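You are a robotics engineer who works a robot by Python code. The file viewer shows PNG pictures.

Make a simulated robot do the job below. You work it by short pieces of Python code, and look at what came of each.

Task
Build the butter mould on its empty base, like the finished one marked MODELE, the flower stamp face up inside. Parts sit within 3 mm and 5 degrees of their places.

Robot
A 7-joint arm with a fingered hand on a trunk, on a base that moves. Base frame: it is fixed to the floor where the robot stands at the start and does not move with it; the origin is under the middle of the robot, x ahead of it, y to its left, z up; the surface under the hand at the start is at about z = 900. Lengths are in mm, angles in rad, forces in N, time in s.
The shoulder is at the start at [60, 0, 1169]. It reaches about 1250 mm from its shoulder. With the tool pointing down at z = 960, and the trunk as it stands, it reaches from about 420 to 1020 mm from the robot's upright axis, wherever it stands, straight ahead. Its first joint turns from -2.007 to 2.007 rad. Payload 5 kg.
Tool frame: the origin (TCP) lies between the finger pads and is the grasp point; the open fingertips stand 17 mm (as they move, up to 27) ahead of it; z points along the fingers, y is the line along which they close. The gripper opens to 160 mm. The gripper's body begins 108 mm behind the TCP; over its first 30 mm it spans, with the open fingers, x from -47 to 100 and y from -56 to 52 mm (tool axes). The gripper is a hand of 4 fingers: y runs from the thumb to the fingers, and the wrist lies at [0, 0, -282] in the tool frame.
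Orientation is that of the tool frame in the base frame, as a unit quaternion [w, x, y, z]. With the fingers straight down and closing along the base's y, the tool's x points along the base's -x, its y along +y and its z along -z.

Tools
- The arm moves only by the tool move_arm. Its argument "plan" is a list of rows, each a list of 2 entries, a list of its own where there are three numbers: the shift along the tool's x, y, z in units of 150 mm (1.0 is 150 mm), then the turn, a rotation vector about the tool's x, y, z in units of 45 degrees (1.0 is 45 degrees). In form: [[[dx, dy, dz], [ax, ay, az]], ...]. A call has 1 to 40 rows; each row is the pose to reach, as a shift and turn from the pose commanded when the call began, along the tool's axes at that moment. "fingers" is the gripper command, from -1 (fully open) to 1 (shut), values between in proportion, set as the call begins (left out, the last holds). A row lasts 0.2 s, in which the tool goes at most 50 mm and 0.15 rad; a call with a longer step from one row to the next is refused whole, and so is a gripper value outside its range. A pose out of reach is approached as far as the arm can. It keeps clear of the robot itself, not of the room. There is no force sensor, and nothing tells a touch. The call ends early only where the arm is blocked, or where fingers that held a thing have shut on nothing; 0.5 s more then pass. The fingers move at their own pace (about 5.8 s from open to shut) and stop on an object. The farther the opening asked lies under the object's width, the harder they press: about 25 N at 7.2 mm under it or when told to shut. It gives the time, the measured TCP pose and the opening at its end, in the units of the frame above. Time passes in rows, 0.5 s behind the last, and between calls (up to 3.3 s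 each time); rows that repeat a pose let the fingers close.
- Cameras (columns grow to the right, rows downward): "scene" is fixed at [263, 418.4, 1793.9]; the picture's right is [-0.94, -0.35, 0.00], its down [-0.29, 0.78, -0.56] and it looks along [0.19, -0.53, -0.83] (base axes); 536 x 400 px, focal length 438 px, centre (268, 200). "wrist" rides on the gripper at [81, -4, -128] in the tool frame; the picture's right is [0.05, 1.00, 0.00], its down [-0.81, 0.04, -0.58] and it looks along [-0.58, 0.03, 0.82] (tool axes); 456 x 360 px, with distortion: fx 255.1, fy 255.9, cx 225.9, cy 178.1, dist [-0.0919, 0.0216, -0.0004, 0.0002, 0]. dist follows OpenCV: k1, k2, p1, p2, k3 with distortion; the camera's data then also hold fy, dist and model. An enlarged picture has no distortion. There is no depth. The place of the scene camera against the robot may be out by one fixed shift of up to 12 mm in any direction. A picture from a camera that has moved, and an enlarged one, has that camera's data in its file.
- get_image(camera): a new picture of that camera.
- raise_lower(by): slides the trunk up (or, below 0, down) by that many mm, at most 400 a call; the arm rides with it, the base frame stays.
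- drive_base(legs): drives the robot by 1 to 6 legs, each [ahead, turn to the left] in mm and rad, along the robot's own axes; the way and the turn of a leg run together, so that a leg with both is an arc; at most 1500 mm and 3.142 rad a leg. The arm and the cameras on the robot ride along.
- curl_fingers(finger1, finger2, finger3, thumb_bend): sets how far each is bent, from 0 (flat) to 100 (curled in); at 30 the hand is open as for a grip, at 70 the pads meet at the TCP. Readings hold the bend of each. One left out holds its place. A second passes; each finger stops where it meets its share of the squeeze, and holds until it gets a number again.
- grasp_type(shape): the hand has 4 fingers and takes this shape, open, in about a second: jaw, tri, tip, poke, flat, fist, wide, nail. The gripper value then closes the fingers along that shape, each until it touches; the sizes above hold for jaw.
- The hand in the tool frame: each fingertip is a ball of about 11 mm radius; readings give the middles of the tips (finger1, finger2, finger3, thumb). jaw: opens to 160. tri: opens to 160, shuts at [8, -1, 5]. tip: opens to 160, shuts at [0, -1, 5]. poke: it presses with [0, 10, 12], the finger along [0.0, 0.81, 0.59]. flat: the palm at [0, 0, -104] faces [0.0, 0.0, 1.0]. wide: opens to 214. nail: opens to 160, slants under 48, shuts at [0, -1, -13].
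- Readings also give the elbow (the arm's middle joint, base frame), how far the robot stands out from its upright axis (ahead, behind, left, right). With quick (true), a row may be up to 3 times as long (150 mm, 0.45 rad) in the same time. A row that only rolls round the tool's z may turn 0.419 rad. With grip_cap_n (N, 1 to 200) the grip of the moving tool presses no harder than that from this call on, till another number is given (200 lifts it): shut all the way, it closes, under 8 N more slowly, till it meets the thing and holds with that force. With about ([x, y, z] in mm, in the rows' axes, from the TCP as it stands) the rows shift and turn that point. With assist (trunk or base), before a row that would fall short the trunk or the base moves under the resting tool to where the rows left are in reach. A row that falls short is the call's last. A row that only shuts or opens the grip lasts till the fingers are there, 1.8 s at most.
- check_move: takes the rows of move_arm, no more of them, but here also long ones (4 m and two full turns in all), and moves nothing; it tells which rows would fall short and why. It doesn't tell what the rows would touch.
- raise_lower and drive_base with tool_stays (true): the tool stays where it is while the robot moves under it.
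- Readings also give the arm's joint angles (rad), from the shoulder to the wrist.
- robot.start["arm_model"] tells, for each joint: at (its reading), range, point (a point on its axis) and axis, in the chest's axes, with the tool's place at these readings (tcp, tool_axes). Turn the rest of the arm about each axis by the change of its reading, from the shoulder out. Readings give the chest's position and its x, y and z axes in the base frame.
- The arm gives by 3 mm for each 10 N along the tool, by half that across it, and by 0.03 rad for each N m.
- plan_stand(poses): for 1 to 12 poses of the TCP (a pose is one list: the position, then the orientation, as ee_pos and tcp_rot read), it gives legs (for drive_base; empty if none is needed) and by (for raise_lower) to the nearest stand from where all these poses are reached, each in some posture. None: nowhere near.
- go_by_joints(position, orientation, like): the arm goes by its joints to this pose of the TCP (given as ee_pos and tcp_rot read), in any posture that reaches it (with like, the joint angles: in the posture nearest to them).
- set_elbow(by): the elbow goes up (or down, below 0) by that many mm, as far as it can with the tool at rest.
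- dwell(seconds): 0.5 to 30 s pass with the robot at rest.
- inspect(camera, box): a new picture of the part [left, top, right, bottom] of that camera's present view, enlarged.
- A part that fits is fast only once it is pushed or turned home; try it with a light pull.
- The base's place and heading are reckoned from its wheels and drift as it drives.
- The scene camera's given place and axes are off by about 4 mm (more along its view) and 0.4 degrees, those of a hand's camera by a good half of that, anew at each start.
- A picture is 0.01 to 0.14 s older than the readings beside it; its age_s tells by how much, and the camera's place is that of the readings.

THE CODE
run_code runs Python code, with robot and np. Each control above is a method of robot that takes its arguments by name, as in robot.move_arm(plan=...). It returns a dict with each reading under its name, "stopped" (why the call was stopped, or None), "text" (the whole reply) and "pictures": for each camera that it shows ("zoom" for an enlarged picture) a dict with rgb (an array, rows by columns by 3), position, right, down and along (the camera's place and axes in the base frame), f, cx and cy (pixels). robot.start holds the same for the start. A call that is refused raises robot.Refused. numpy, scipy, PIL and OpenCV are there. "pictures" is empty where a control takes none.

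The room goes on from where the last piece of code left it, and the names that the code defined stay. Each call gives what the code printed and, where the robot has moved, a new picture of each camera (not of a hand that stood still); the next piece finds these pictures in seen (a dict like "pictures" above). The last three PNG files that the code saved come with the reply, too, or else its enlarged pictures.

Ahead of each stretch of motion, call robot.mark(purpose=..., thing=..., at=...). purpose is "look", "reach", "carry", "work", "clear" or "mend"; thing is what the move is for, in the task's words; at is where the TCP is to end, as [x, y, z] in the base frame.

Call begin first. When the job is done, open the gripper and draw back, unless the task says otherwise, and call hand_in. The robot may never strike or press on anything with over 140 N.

Request:
begin()

```text
The code runs in /workdir/runs/start0.
clock: 0.0
ee_pos: [430.6, -431.9, 1164.1]
tcp_rot: [0.0, 0.001, 1.0, 0.0]
grip_width: 159.8
shape: jaw
bend: [30.0, 30.0, 30.0, 30.0]
fingertips: [[30.6, 89.2, 7.2], [-0.1, 90.0, 6.9], [-30.0, 90.1, 7.0], [0.1, -91.8, 3.9]]
joint angles: [1.239, 0.243, 0.436, 1.888, -0.117, 1.037, -2.325]
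elbow: [128.7, -143.2, 1644.6]
trunk travel left (down, up): [-524.0, 466.0]
robot x, y, heading: [-1.0, -2.1, -0.002]
stands out: [497.0, 310.0, 350.0, 541.0]
chest position: [0.2, 0.2, 1168.2]
chest axes: [[1.0, 0.0, 0.0], [0.0, 1.0, 0.0001], [0.0, -0.0001, 1.0]]
at 0 s; pictures: scene, wrist
```

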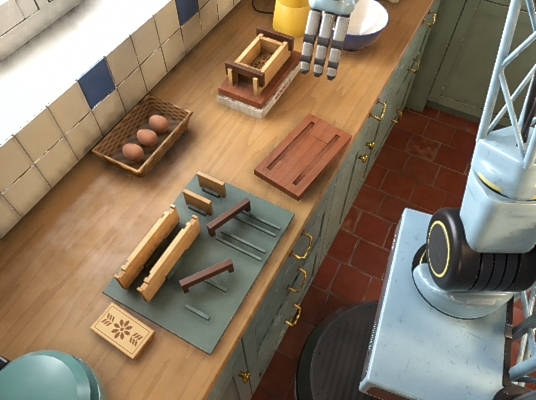

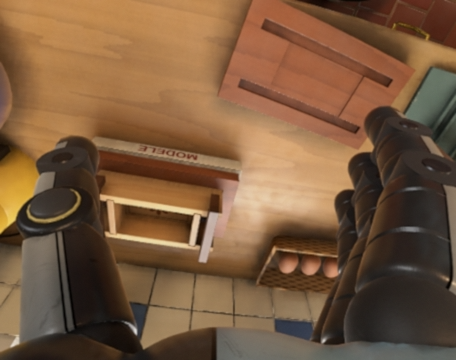

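```python
from PIL import Image
print({k:v for k,v in robot.start.items() if k not in ('pictures',)})
for c,p in robot.start['pictures'].items():
    print(c,{k:v for k,v in p.items() if k!='rgb'})
Z={}
def zoom(cam,box,name):
    r=robot.inspect(camera=cam,box=box)
    p=r['pictures']['zoom']; Z[name]=p
    Image.fromarray(p['rgb']).save(name+'.png')
    print(name,p['rgb'].shape,{k:v for k,v in p.items() if k!='rgb'})
    return p
zoom('scene',[205,20,315,125],'model')
zoom('scene',[240,105,360,205],'base')
zoom('scene',[85,160,300,365],'parts')
```

```text
{'stopped': None, 'text': 'clock: 0.0\nee_pos: [430.6, -431.9, 1164.1]\ntcp_rot: [0.0, 0.001, 1.0, 0.0]\ngrip_width: 159.8\nshape: jaw\nbend: [30.0, 30.0, 30.0, 30.0]\nfingertips: [[30.6, 89.2, 7.2], [-0.1, 90.0, 6.9], [-30.0, 90.1, 7.0], [0.1, -91.8, 3.9]]\njoint angles: [1.239, 0.243, 0.436, 1.888, -0.117, 1.037, -2.325]\nelbow: [128.7, -143.2, 1644.6]\ntrunk travel left (down, up): [-524.0, 466.0]\nrobot x, y, heading: [-1.0, -2.1, -0.002]\nstands out: [497.0, 310.0, 350.0, 541.0]\nchest position: [0.2, 0.2, 1168.2]\nchest axes: [[1.0, 0.0, 0.0], [0.0, 1.0, 0.0001], [0.0, -0.0001, 1.0]]', 'clock': 0.0, 'ee_pos': [430.6, -431.9, 1164.1], 'tcp_rot': [0.0, 0.001, 1.0, 0.0], 'grip_width': 159.8, 'shape': 'jaw', 'bend': [30.0, 30.0, 30.0, 30.0], 'fingertips': [[30.6, 89.2, 7.2], [-0.1, 90.0, 6.9], [-30.0, 90.1, 7.0], [0.1, -91.8, 3.9]], 'joint angles': [1.239, 0.243, 0.436, 1.888, -0.117, 1.037, -2.325], 'elbow': [128.7, -143.2, 1644.6], 'trunk travel left (down, up)': [-524.0, 466.0], 'robot x, y, heading': [-1.0, -2.1, -0.002], 'stands out': [497.0, 310.0, 350.0, 541.0], 'chest position': [0.2, 0.2, 1168.2], 'chest axes': [[1.0, 0.0, 0.0], [0.0, 1.0, 0.0001], [0.0, -0.0001, 1.0]], 'arm_model': {'at': [1.23831, 0.24243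, 0.43651, 1.88757, -0.11711, 1.03655, -2.32425], 'range': [[-1.95477, 1.95477], [-0.31416, 2.70526], [-2.56563, 2.56563], [0.03491, 2.56563], [-2.86234, 2.86234], [-2.00713, 2.00713], [-3.00197, 3.00197]], 'point': [[60.0, 0.1, -99.9], [60.0, 0.1, 0.1], [71.7, -33.9, 145.5], [128.7, -143.1, 475.3], [233.8, -248.5, 437.2], [430.6, -432.9, 277.7], [430.7, -432.8, 207.7]], 'axis': [[0.0, -0.0001, -1.0], [0.9452, 0.3264, 0.0], [0.0783, -0.2268, 0.9708], [0.7227, 0.6837, 0.1014], [0.6282, -0.5885, -0.509], [0.684, 0.7294, 0.0008], [0.0007, 0.0005, -1.0]], 'slides': [False, False, False, False, False, False, False], 'tcp': [430.8, -432.8, -4.0], 'tool_axes': [[-1.0, -0.0001, -0.0007], [-0.0001, 1.0, 0.0005], [0.0007, 0.0005, -1.0]]}}
scene {'position': array([ 263. ,  418.4, 1793.9]), 'right': array([-0.9386, -0.3451,  0.    ]), 'down': array([-0.286 ,  0.7777, -0.5598]), 'along': array([ 0.1932, -0.5254, -0.8286]), 'f': 438.0, 'cx': 268.0, 'cy': 200.0, 'age_s': 0.038}
wrist {'position': array([ 349.7, -437.8, 1293.5]), 'right': array([-0.0521,  0.9987,  0.0017]), 'down': array([0.8153, 0.0415, 0.5776]), 'along': array([ 0.5767,  0.0314, -0.8163]), 'f': 255.1, 'cx': 225.9, 'cy': 178.1, 'fy': 255.9, 'dist': array([-0.0919,  0.0216, -0.0004,  0.0002,  0.    ]), 'model': 'radial', 'age_s': 0.014}
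model (400, 536, 3) {'position': array([ 263. ,  418.4, 1793.9]), 'right': array([-0.9386, -0.3451,  0.    ]), 'down': array([-0.286 ,  0.7777, -0.5598]), 'along': array([ 0.1932, -0.5254, -0.8286]), 'f': 1668.6, 'cx': 298.5, 'cy': 685.7, 'age_s': 0.038}
base (400, 536, 3) {'position': array([ 263. ,  418.4, 1793.9]), 'right': array([-0.9386, -0.3451,  0.    ]), 'down': array([-0.286 ,  0.7777, -0.5598]), 'along': array([ 0.1932, -0.5254, -0.8286]), 'f': 1752.1, 'cx': 140.0, 'cy': 380.0, 'age_s': 0.038}
parts (400, 536, 3) {'position': array([ 263. ,  418.4, 1793.9]), 'right': array([-0.9386, -0.3451,  0.    ]), 'down': array([-0.286 ,  0.7777, -0.5598]), 'along': array([ 0.1932, -0.5254, -0.8286]), 'f': 854.7, 'cx': 415.3, 'cy': 78.0, 'age_s': 0.038}
at 0 s; pictures: model.png, base.png, parts.png
```

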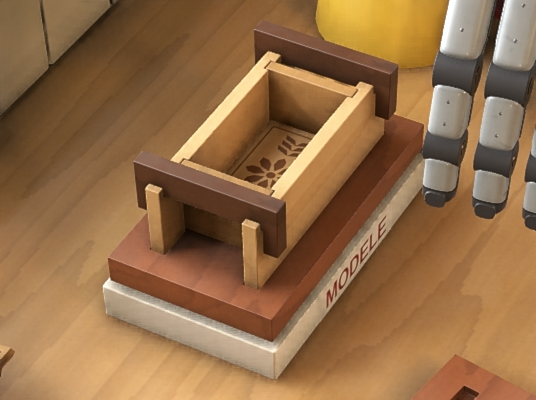

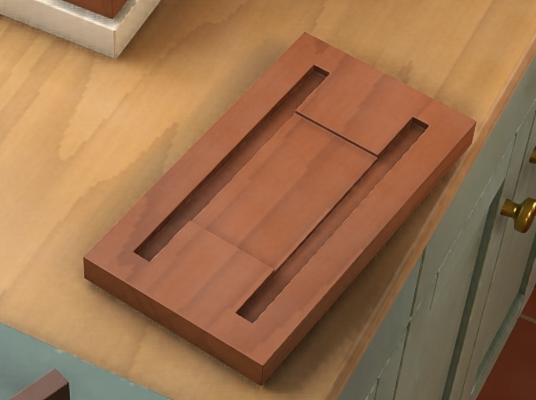

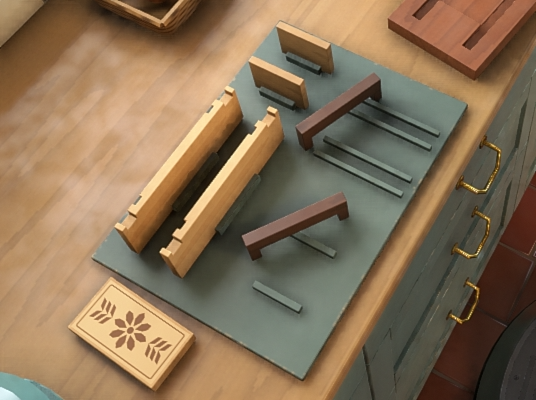

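```python
def zoom(cam,box,name,up=2):
    r=robot.inspect(camera=cam,box=box)
    p=r['pictures']['zoom']; Z[name]=p
    im=Image.fromarray(p['rgb'])
    im.resize((im.width*up,im.height*up),Image.LANCZOS).save(name+'.png')
    print(name,p['rgb'].shape,{k:v for k,v in p.items() if k in('f','cx','cy')})
    return p
zoom('scene',[105,198,215,305],'sides')
zoom('scene',[175,165,285,265],'ends')
zoom('scene',[218,25,307,105],'model')
```

```text
sides (400, 536, 3) {'f': 1637.4, 'cx': 671.7, 'cy': 7.5}
ends (400, 536, 3) {'f': 1752.1, 'cx': 420.0, 'cy': 140.0}
model (400, 536, 3) {'f': 2190.1, 'cx': 295.5, 'cy': 875.0}
at 0 s; pictures: sides.png, ends.png, model.png
```

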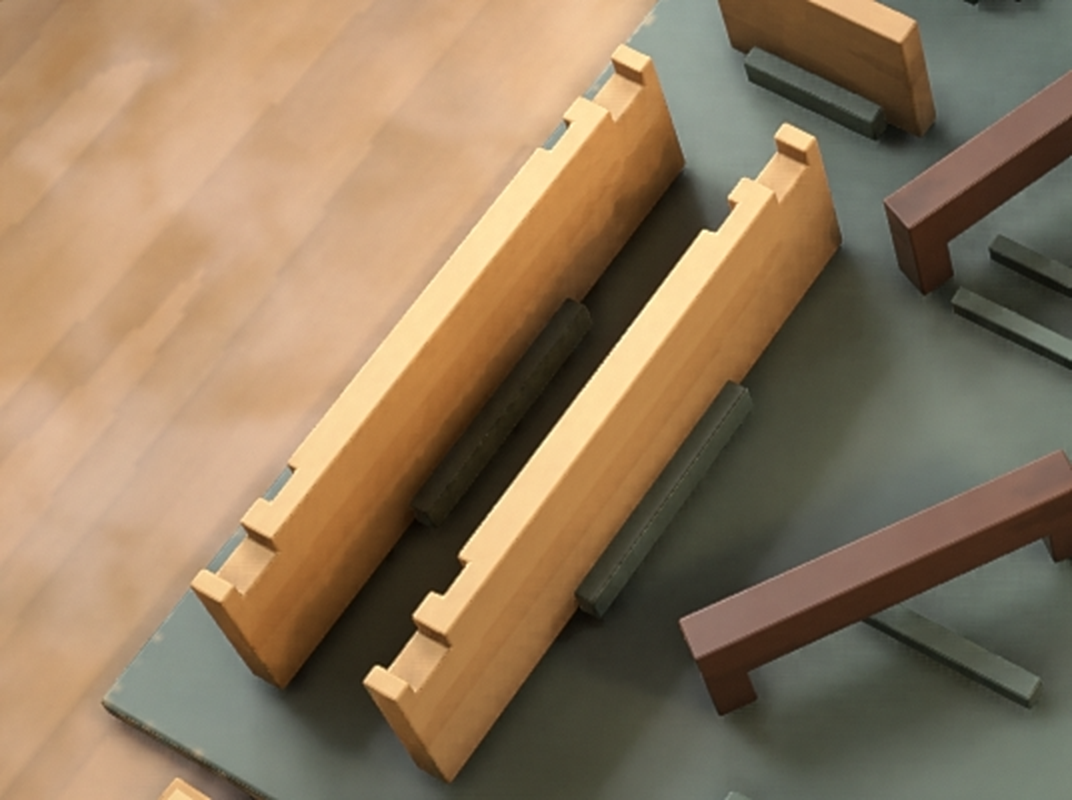

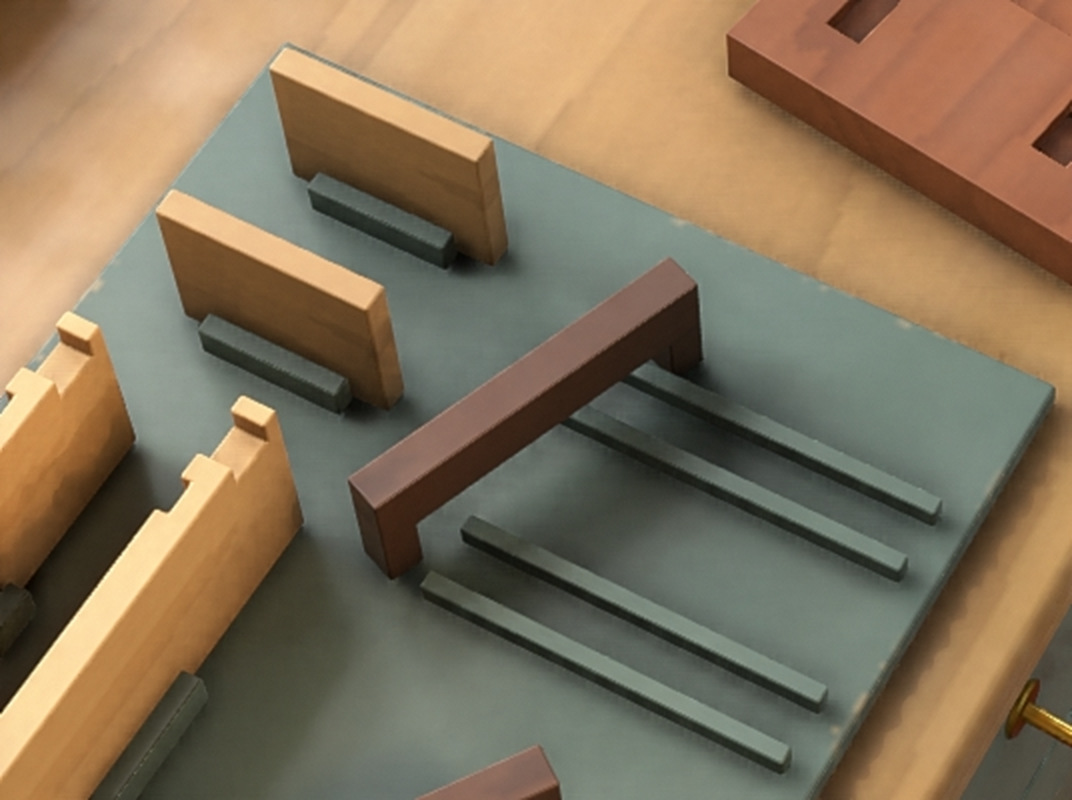

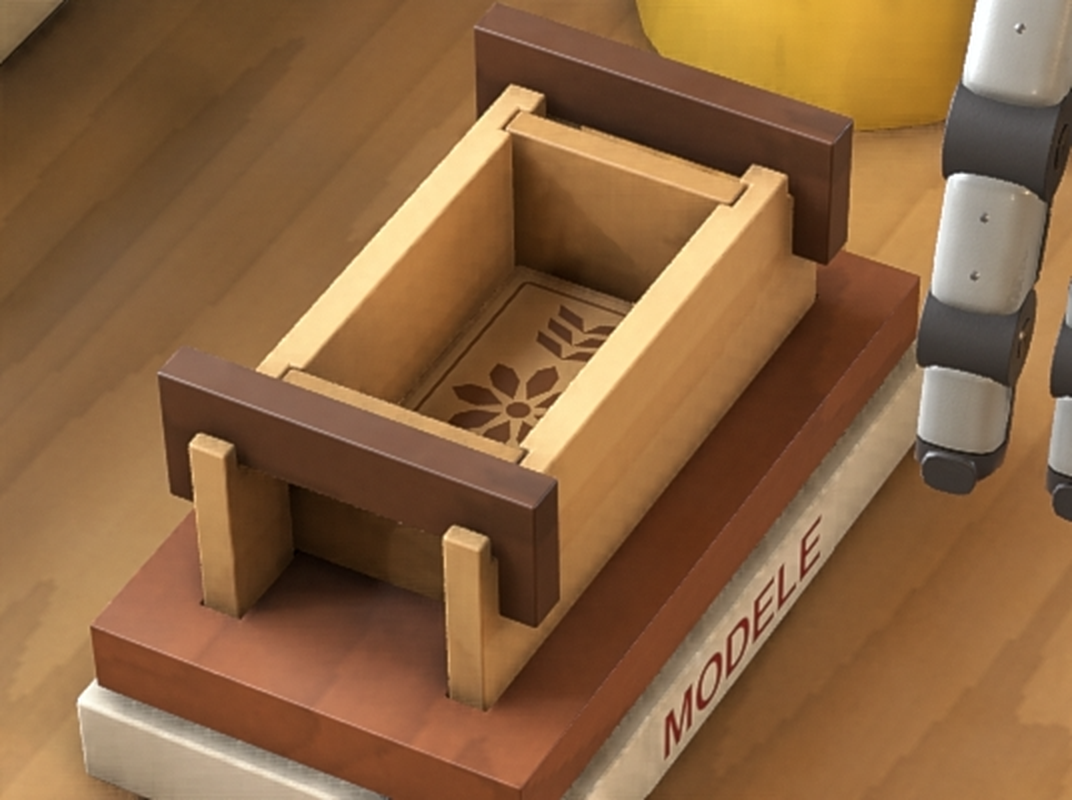

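```python
zoom('scene',[80,295,170,365],'stamp')
zoom('wrist',[200,0,440,170],'wbase')
zoom('wrist',[80,125,260,275],'wmodel')
```

```text
stamp (400, 536, 3) {'f': 2502.9, 'cx': 1085.1, 'cy': -542.9}
wbase (360, 456, 3) {'f': 445.2, 'cx': 47.2, 'cy': 350.6}
wmodel (360, 456, 3) {'f': 589.7, 'cx': 363.9, 'cy': 126.3}
at 0 s; pictures: stamp.png, wbase.png, wmodel.png
```

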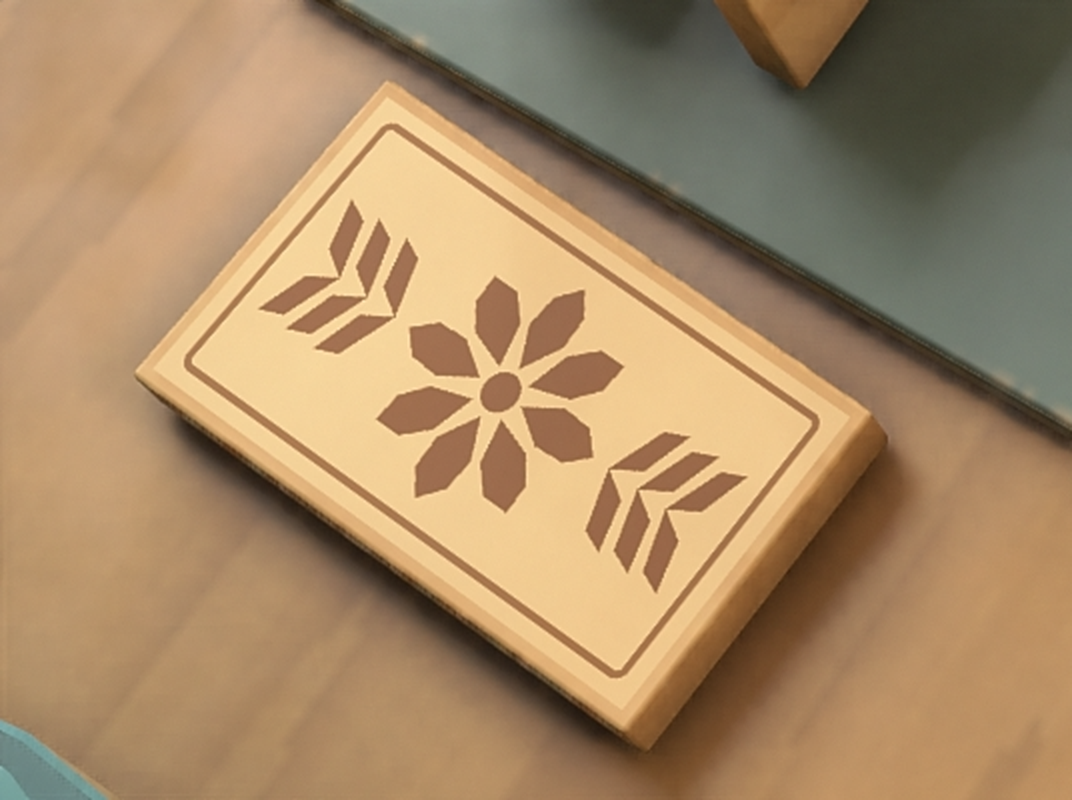

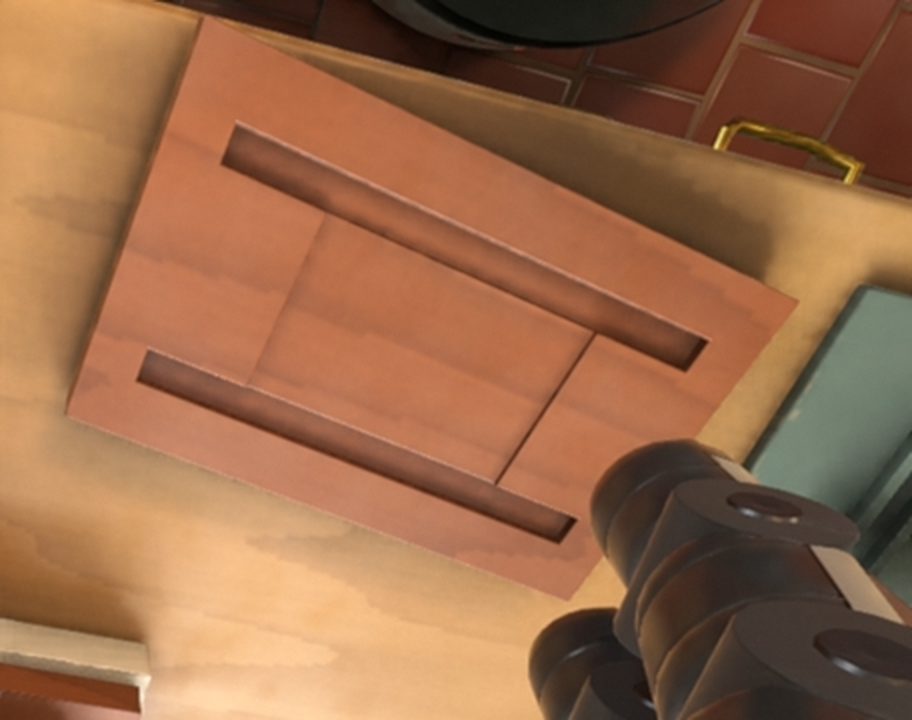

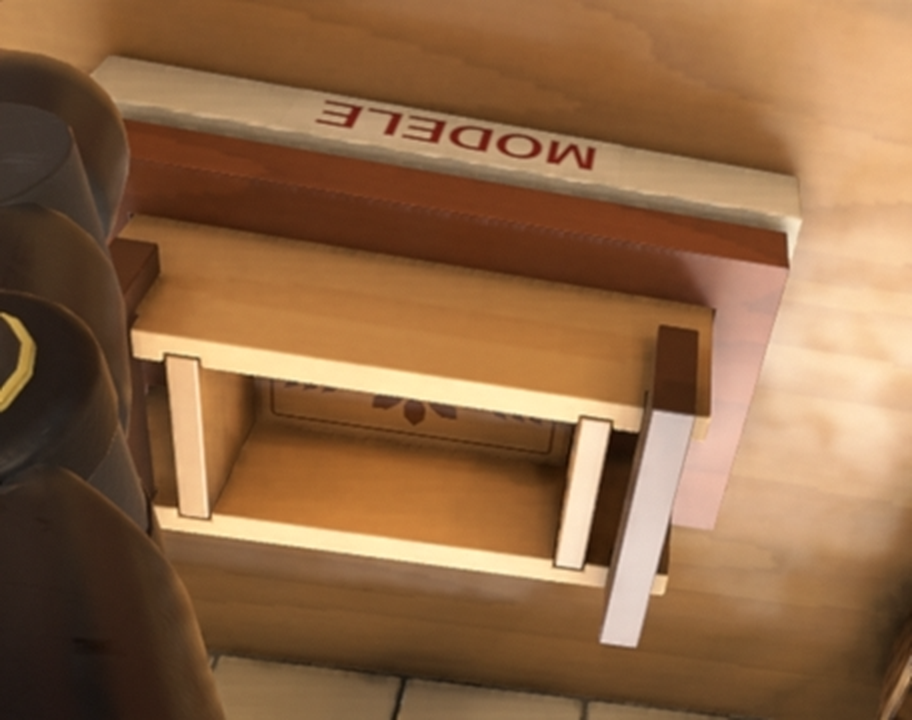

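```python
zoom('scene',[165,245,260,335],'clampB')
zoom('scene',[245,110,360,202],'base')
zoom('scene',[0,0,536,400],'all')
```

```text
clampB (400, 536, 3) {'f': 1946.7, 'cx': 514.7, 'cy': -200.0}
base (400, 536, 3) {'f': 1904.4, 'cx': 118.0, 'cy': 391.3}
all (400, 536, 3) {'f': 438.0, 'cx': 268.0, 'cy': 200.0}
at 0 s; pictures: clampB.png, base.png, all.png
```

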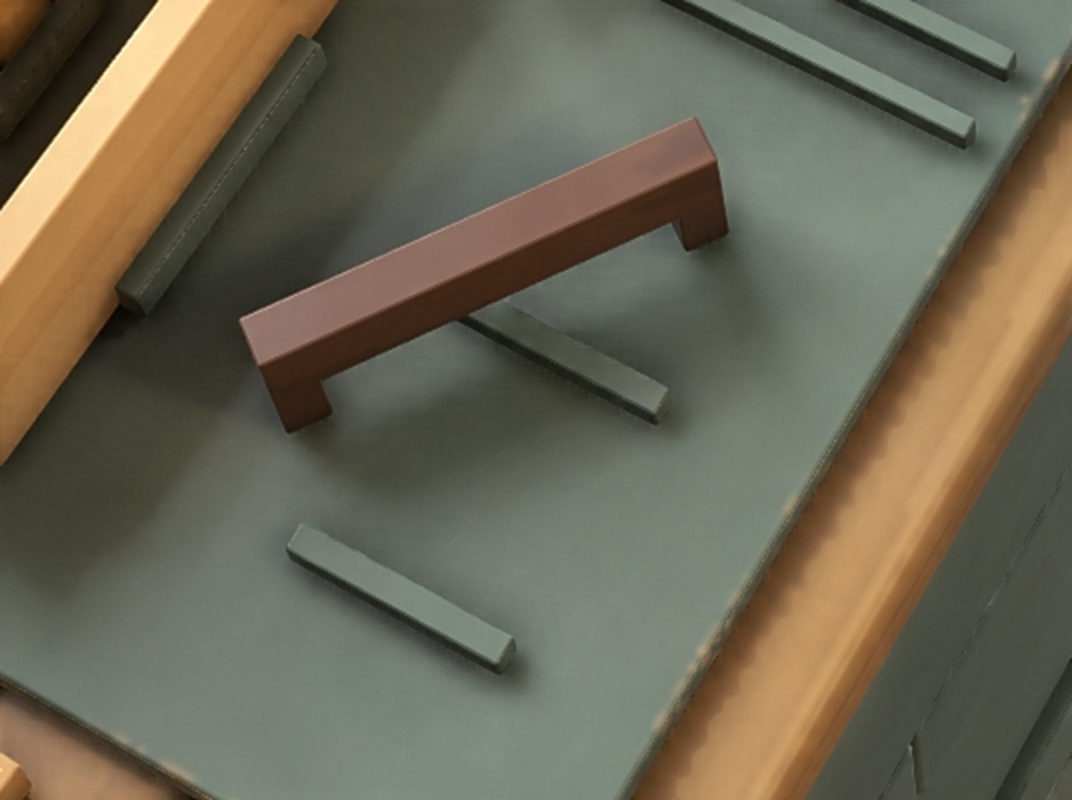

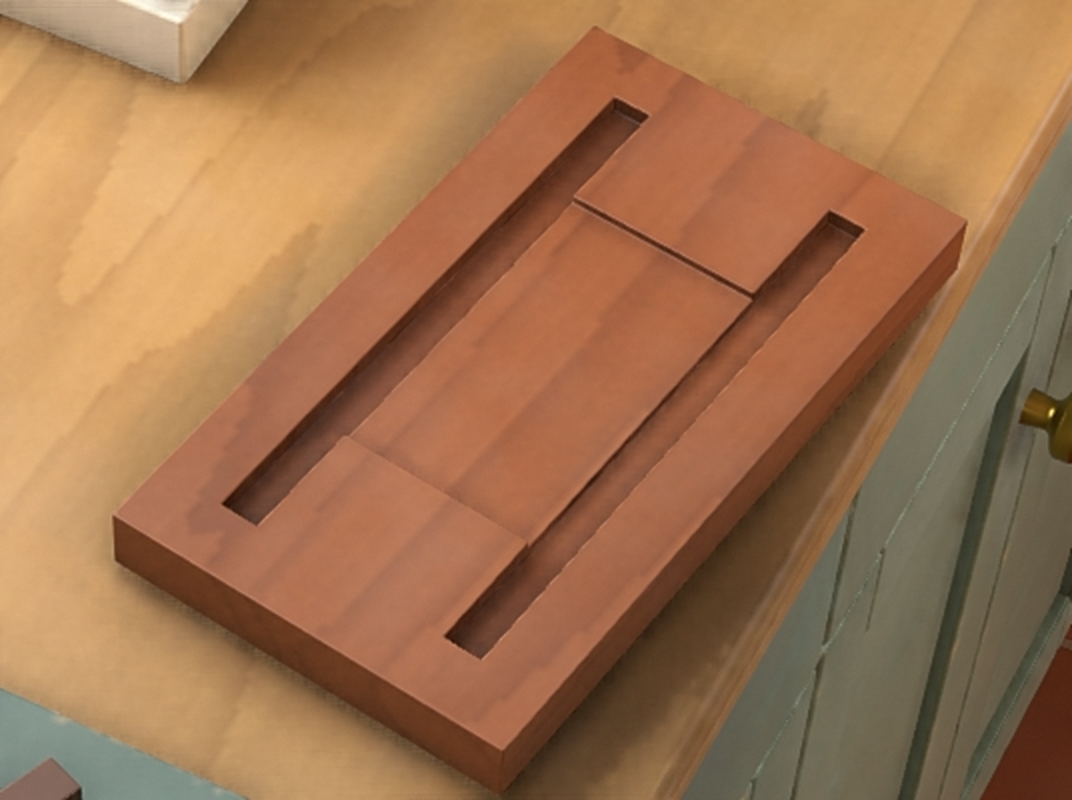

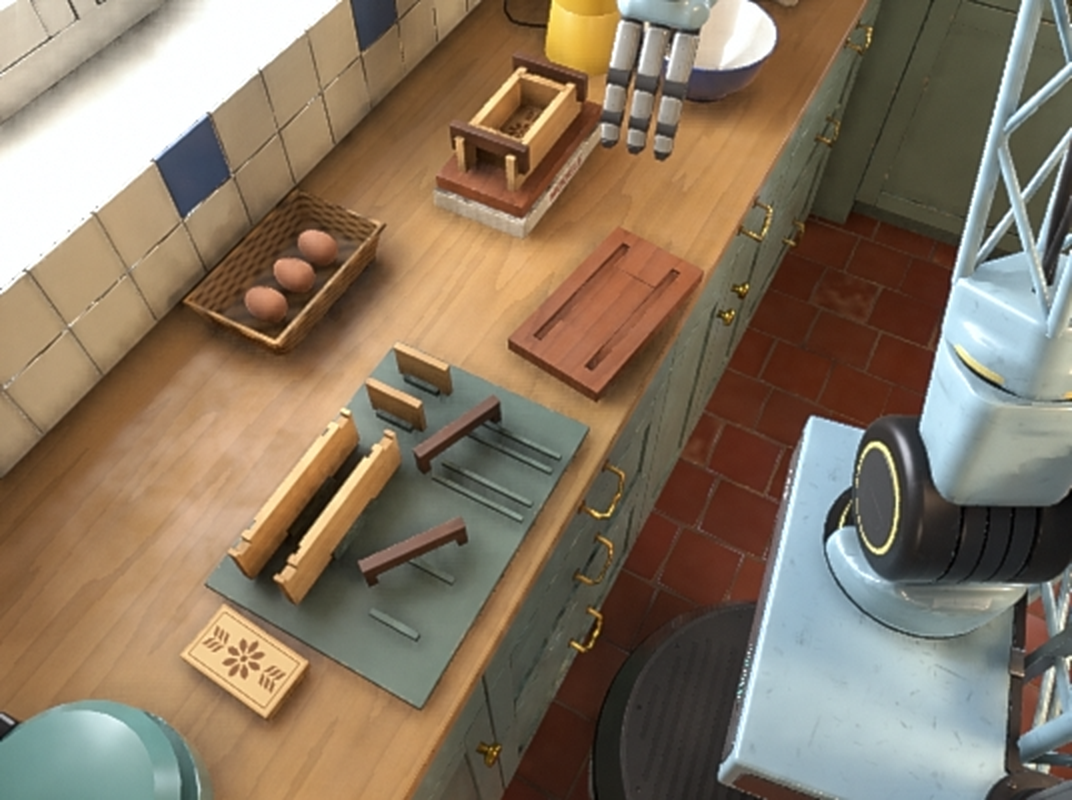

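```python
np.set_printoptions(precision=1,suppress=True,linewidth=160)
def ray(p,u,v,up=2):
    u=u/up;v=v/up
    d=np.array(p['along'])+np.array(p['right'])*(u-p['cx'])/p['f']+np.array(p['down'])*(v-p['cy'])/p.get('fy',p['f'])
    return np.array(p['position'],float),d/np.linalg.norm(d)
def onz(p,u,v,z,up=2):
    o,d=ray(p,u,v,up); return o+d*(z-o[2])/d[2]
def tri(*rs):
    A=np.zeros((3,3));b=np.zeros(3)
    for o,d in rs:
        M=np.eye(3)-np.outer(d,d);A+=M;b+=M@o
    x=np.linalg.solve(A,b)
    return x,[float(np.linalg.norm(np.cross(x-o,d))) for o,d in rs]
def proj(p,X,up=2):
    X=np.atleast_2d(X)-np.array(p['position'])
    z=X@np.array(p['along'])
    return np.c_[p['cx']+p['f']*(X@np.array(p['right']))/z,p['cy']+p.get('fy',p['f'])*(X@np.array(p['down']))/z]*up
S=[(597,26),(967,221),(502,750),(113,516),(614,97),(649,116),(257,525),(221,503),(830,210),(865,230),(481,659),(443,635),(573,198),(753,294),(527,544),(346,435)]
W=[(66,412),(203,17),(798,300),(569,599),(136,380),(148,349),(578,519),(559,544),(221,163),(236,121),(710,341),(687,371),(248,386),(327,212),(597,333),(497,484)]
for s,w in zip(S,W):
    x,e=tri(ray(Z['base'],*s),ray(Z['wbase'],*w)); print(x,np.round(e,1),onz(Z['base'],*s,922),onz(Z['wbase'],*w,922))
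def height(p,top,bot,zb):
    B=onz(p,*bot,zb); o,d=ray(p,*top)
    x,e=tri((o,d),(B,np.array([0,0,1.]))); return B,x,e
print(height(Z['base'],(113,516),(115,560),900),height(Z['base'],(502,750),(500,794),900))
print(Z['wbase'].keys())
```

```text
[ 460.5 -442.6  928.3] [3.1 3.1] [ 458.7 -447.7  922. ] [ 465.7 -443.   922. ]
[ 330.3 -402.8  926.1] [3.1 3.1] [ 327.5 -407.   922. ] [ 333.1 -402.   922. ]
[ 403.2 -166.1  928.6] [3.5 3.5] [ 400.7 -170.2  922. ] [ 407.8 -160.7  922. ]
[ 534.  -206.7  928.4] [3.9 3.9] [ 532.  -209.7  922. ] [ 541.6 -202.3  922. ]
[ 446.5 -415.1  927.8] [3.1 3.1] [ 444.5 -419.7  922. ] [ 451.3 -414.9  922. ]
[ 434.2 -411.4  927.4] [3.4 3.4] [ 431.8 -415.7  922. ] [ 439.  -411.1  922. ]
[ 494.2 -217.4  928.9] [4.2 4.2] [ 491.7 -221.   922. ] [ 501.5 -212.8  922. ]
[ 506.5 -221.5  928.8] [4.1 4.1] [ 504.2 -225.   922. ] [ 513.9 -217.   922. ]
[ 370.6 -391.5  927.9] [3.1 3.1] [ 368.2 -396.9  922. ] [ 374.1 -390.5  922. ]
[ 358.3 -387.9  927. ] [2.8 2.8] [ 356.  -392.7  922. ] [ 361.3 -387.   922. ]
[ 418.8 -193.4  929.3] [4.1 4.1] [ 415.9 -197.9  922. ] [ 424.4 -188.   922. ]
[ 430.8 -197.5  929.5] [3.6 3.6] [ 428.6 -202.2  922. ] [ 436.2 -192.1  922. ]
[ 446.1 -370.   927.9] [3.4 3.4] [ 443.9 -374.4  922. ] [ 451.3 -369.   922. ]
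[ 383.6 -351.   927.7] [3.3 3.3] [ 381.1 -355.8  922. ] [ 387.5 -349.5  922. ]
[ 418.9 -237.6  927.8] [3.7 3.7] [ 416.2 -241.4  922. ] [ 423.8 -234.1  922. ]
[ 480.8 -257.6  928.6] [3.8 3.8] [ 478.5 -261.6  922. ] [ 487.3 -254.1  922. ]
(array([ 532.3, -210.4,  900. ]), array([ 532.3, -210.4,  921. ]), [0.014002130211942859, 0.014002130211891195]) (array([ 400. , -170.5,  900. ]), array([ 400.4, -170.4,  921.8]), [0.34966418750479394, 0.34966418750468387])
dict_keys(['position', 'right', 'down', 'along', 'f', 'cx', 'cy', 'age_s', 'rgb'])
at 0 s; pictures: none, as the robot has not moved
```

```python
def H(n,top,bot,zb):
    B,x,e=height(Z[n],top,bot,zb); print(n,'bottom',B,'top',x,round(e[0],1)); return x
print('stamp'); H('stamp',(626,730),(647,752),900);H('stamp',(870,412),(888,439),900)
P=[onz(Z['stamp'],*q,914) for q in [(388,80),(870,412),(626,730),(135,375)]]
print(np.array(P),[np.linalg.norm(P[i]-P[i-1]).round(1) for i in range(4)])
print('mat');H('sides',(103,703),(108,712),900);H('ends',(1055,388),(1055,402),900)
print('sides')
H('sides',(392,703),(449,784),904);H('sides',(217,603),(283,689),904);H('sides',(815,137),(842,241),904);H('sides',(650,58),(685,165),904)
print('ends')
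H('ends',(476,162),(494,266),904);H('ends',(366,311),(389,410),904);H('ends',(493,139),(509,243),904);H('ends',(384,286),(405,388),904)
print('clamps')
H('ends',(374,510),(393,579),904);H('ends',(697,283),(703,359),904);H('clampB',(259,365),(289,433),904);H('clampB',(717,159),(728,232),904)
```

```text
stamp
stamp bottom [586.1 301.8 900. ] top [586.1 301.8 914.4] 0.0
stamp bottom [573.  239.4 900. ] top [573.  239.3 915.3] 0.0
[[685.8 215.2 914. ]
 [573.4 239.  914. ]
 [586.2 301.7 914. ]
 [698.8 278.1 914. ]] [np.float64(64.2), np.float64(114.8), np.float64(64.0), np.float64(115.0)]
mat
sides bottom [721.8 201.8 900. ] top [721.7 201.5 905.9] 0.2
ends bottom [ 395.4 -129.2  900. ] top [ 395.6 -129.1  907.8] 0.2
sides
sides bottom [617.4 188.  904. ] top [617.8 188.6 965.6] 0.7
sides bottom [676.2 179.3 904. ] top [676.6 179.9 966.3] 0.7
sides bottom [588.5 -11.4 904. ] top [588.5 -11.4 965.7] 0.1
sides bottom [647.2 -19.5 904. ] top [647.3 -19.5 966.1] 0.1
ends
ends bottom [ 572.1 -114.   904. ] top [ 572.4 -113.8  958.6] 0.4
ends bottom [580.9 -55.3 904. ] top [581.2 -55.1 957.9] 0.4
ends bottom [ 571.2 -123.5  904. ] top [ 571.4 -123.4  958.2] 0.2
ends bottom [579.6 -64.1 904. ] top [579.7 -64.  959. ] 0.2
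clamps
ends bottom [556.  -3. 904.] top [556.4  -2.7 944. ] 0.6
ends bottom [ 499.4 -104.6  904. ] top [ 499.6 -104.5  945.1] 0.2
clampB bottom [554.4 143.1 904. ] top [554.5 143.3 945.7] 0.2
clampB bottom [475.4  57.9 904. ] top [475.4  57.9 945.2] 0.0
at 0 s; pictures: none, as the robot has not moved
```

```python
import time, cv2, pickle
from scipy.spatial.transform import Rotation as Rot
def mosaic(cam,box,k=5):
    Wd,Hh=(536,400) if cam=='scene' else (456,360)
    tw,th=int(round(Wd/k)),int(round(Hh/k))
    l,t,r,b=box; l=max(l,0);t=max(t,0);r=min(r,Wd);b=min(b,Hh)
    def starts(a,b,w,M):
        if b-a<=w: return [int(np.clip(round((a+b-w)/2),0,M-w))]
        n=int(np.ceil((b-a-w)/(w*0.82)))+1
        return [int(round(x)) for x in np.linspace(a,b-w,n)]
    tiles=[]
    for y in starts(t,b,th,Hh):
        for x in starts(l,r,tw,Wd):
            tiles.append(robot.inspect(camera=cam,box=[x,y,x+tw,y+th])['pictures']['zoom'])
    f=(438. if cam=='scene' else 255.1)*k
    x0=min(-p['cx']/p['f'] for p in tiles);x1=max((Wd-p['cx'])/p['f'] for p in tiles)
    y0=min(-p['cy']/p['f'] for p in tiles);y1=max((Hh-p['cy'])/p['f'] for p in tiles)
    w=int((x1-x0)*f);h=int((y1-y0)*f);cx=-x0*f;cy=-y0*f
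    acc=np.zeros((h,w,3),np.float32);ws=np.zeros((h,w),np.float32)
    yy,xx=np.mgrid[:Hh,:Wd]
    wt=(np.clip(np.minimum(xx,Wd-1-xx)-1,0,60)*np.clip(np.minimum(yy,Hh-1-yy)-1,0,60)).astype(np.float32)
    for p in tiles:
        s=f/p['f']
        M=np.array([[s,0,(0.5-p['cx'])*s+cx-0.5],[0,s,(0.5-p['cy'])*s+cy-0.5]])
        ww=cv2.warpAffine(wt,M,(w,h))
        acc+=cv2.warpAffine(p['rgb'].astype(np.float32),M,(w,h),flags=cv2.INTER_CUBIC,borderMode=cv2.BORDER_REPLICATE)*ww[...,None];ws+=ww
    img=np.clip(acc/np.maximum(ws,1e-6)[...,None],0,255).astype(np.uint8)
    p=tiles[0]
    out=dict(rgb=img,f=f,cx=cx,cy=cy,cam=cam,n=len(tiles))
    for key in('position','right','down','along'): out[key]=np.mean([t[key] for t in tiles],0)
    out['spread']=np.std([t['position'] for t in tiles],0)
    return out
def show(p,name,crop=None,s=None):
    im=p['rgb'] if isinstance(p,dict) else p
    if crop: im=im[max(crop[1],0):crop[3],max(crop[0],0):crop[2]]
    if s is None: s=min(1,1300/max(im.shape[:2]))
    Image.fromarray(cv2.resize(im,None,fx=s,fy=s,interpolation=cv2.INTER_AREA if s<1 else cv2.INTER_CUBIC)).save(name+'.png'); print(name,im.shape,'scale',round(s,4))
t=time.time()
M={}
M['s0_base']=mosaic('scene',[245,105,360,205],6)
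print(time.time()-t)
M['s0_parts']=mosaic('scene',[85,165,300,365],6)
M['s0_model']=mosaic('scene',[208,0,362,122],6)
M['w0']=mosaic('wrist',[80,0,456,280],4)
print(time.time()-t,[(m['n'],m['spread']) for m in M.values()])
show(M['s0_model'],'a');show(M['s0_parts'],'b');show(M['w0'],'c')
```

```text
1.3957808017730713
14.104299068450928 [(4, array([0., 0., 0.])), (12, array([0., 0., 0.])), (6, array([0., 0., 0.])), (16, array([0., 0., 0.]))]
a (731, 928, 3) scale 1
b (1200, 1294, 3) scale 1
c (1232, 1644, 3) scale 0.7908
at 0 s; pictures: a.png, b.png, c.png
```

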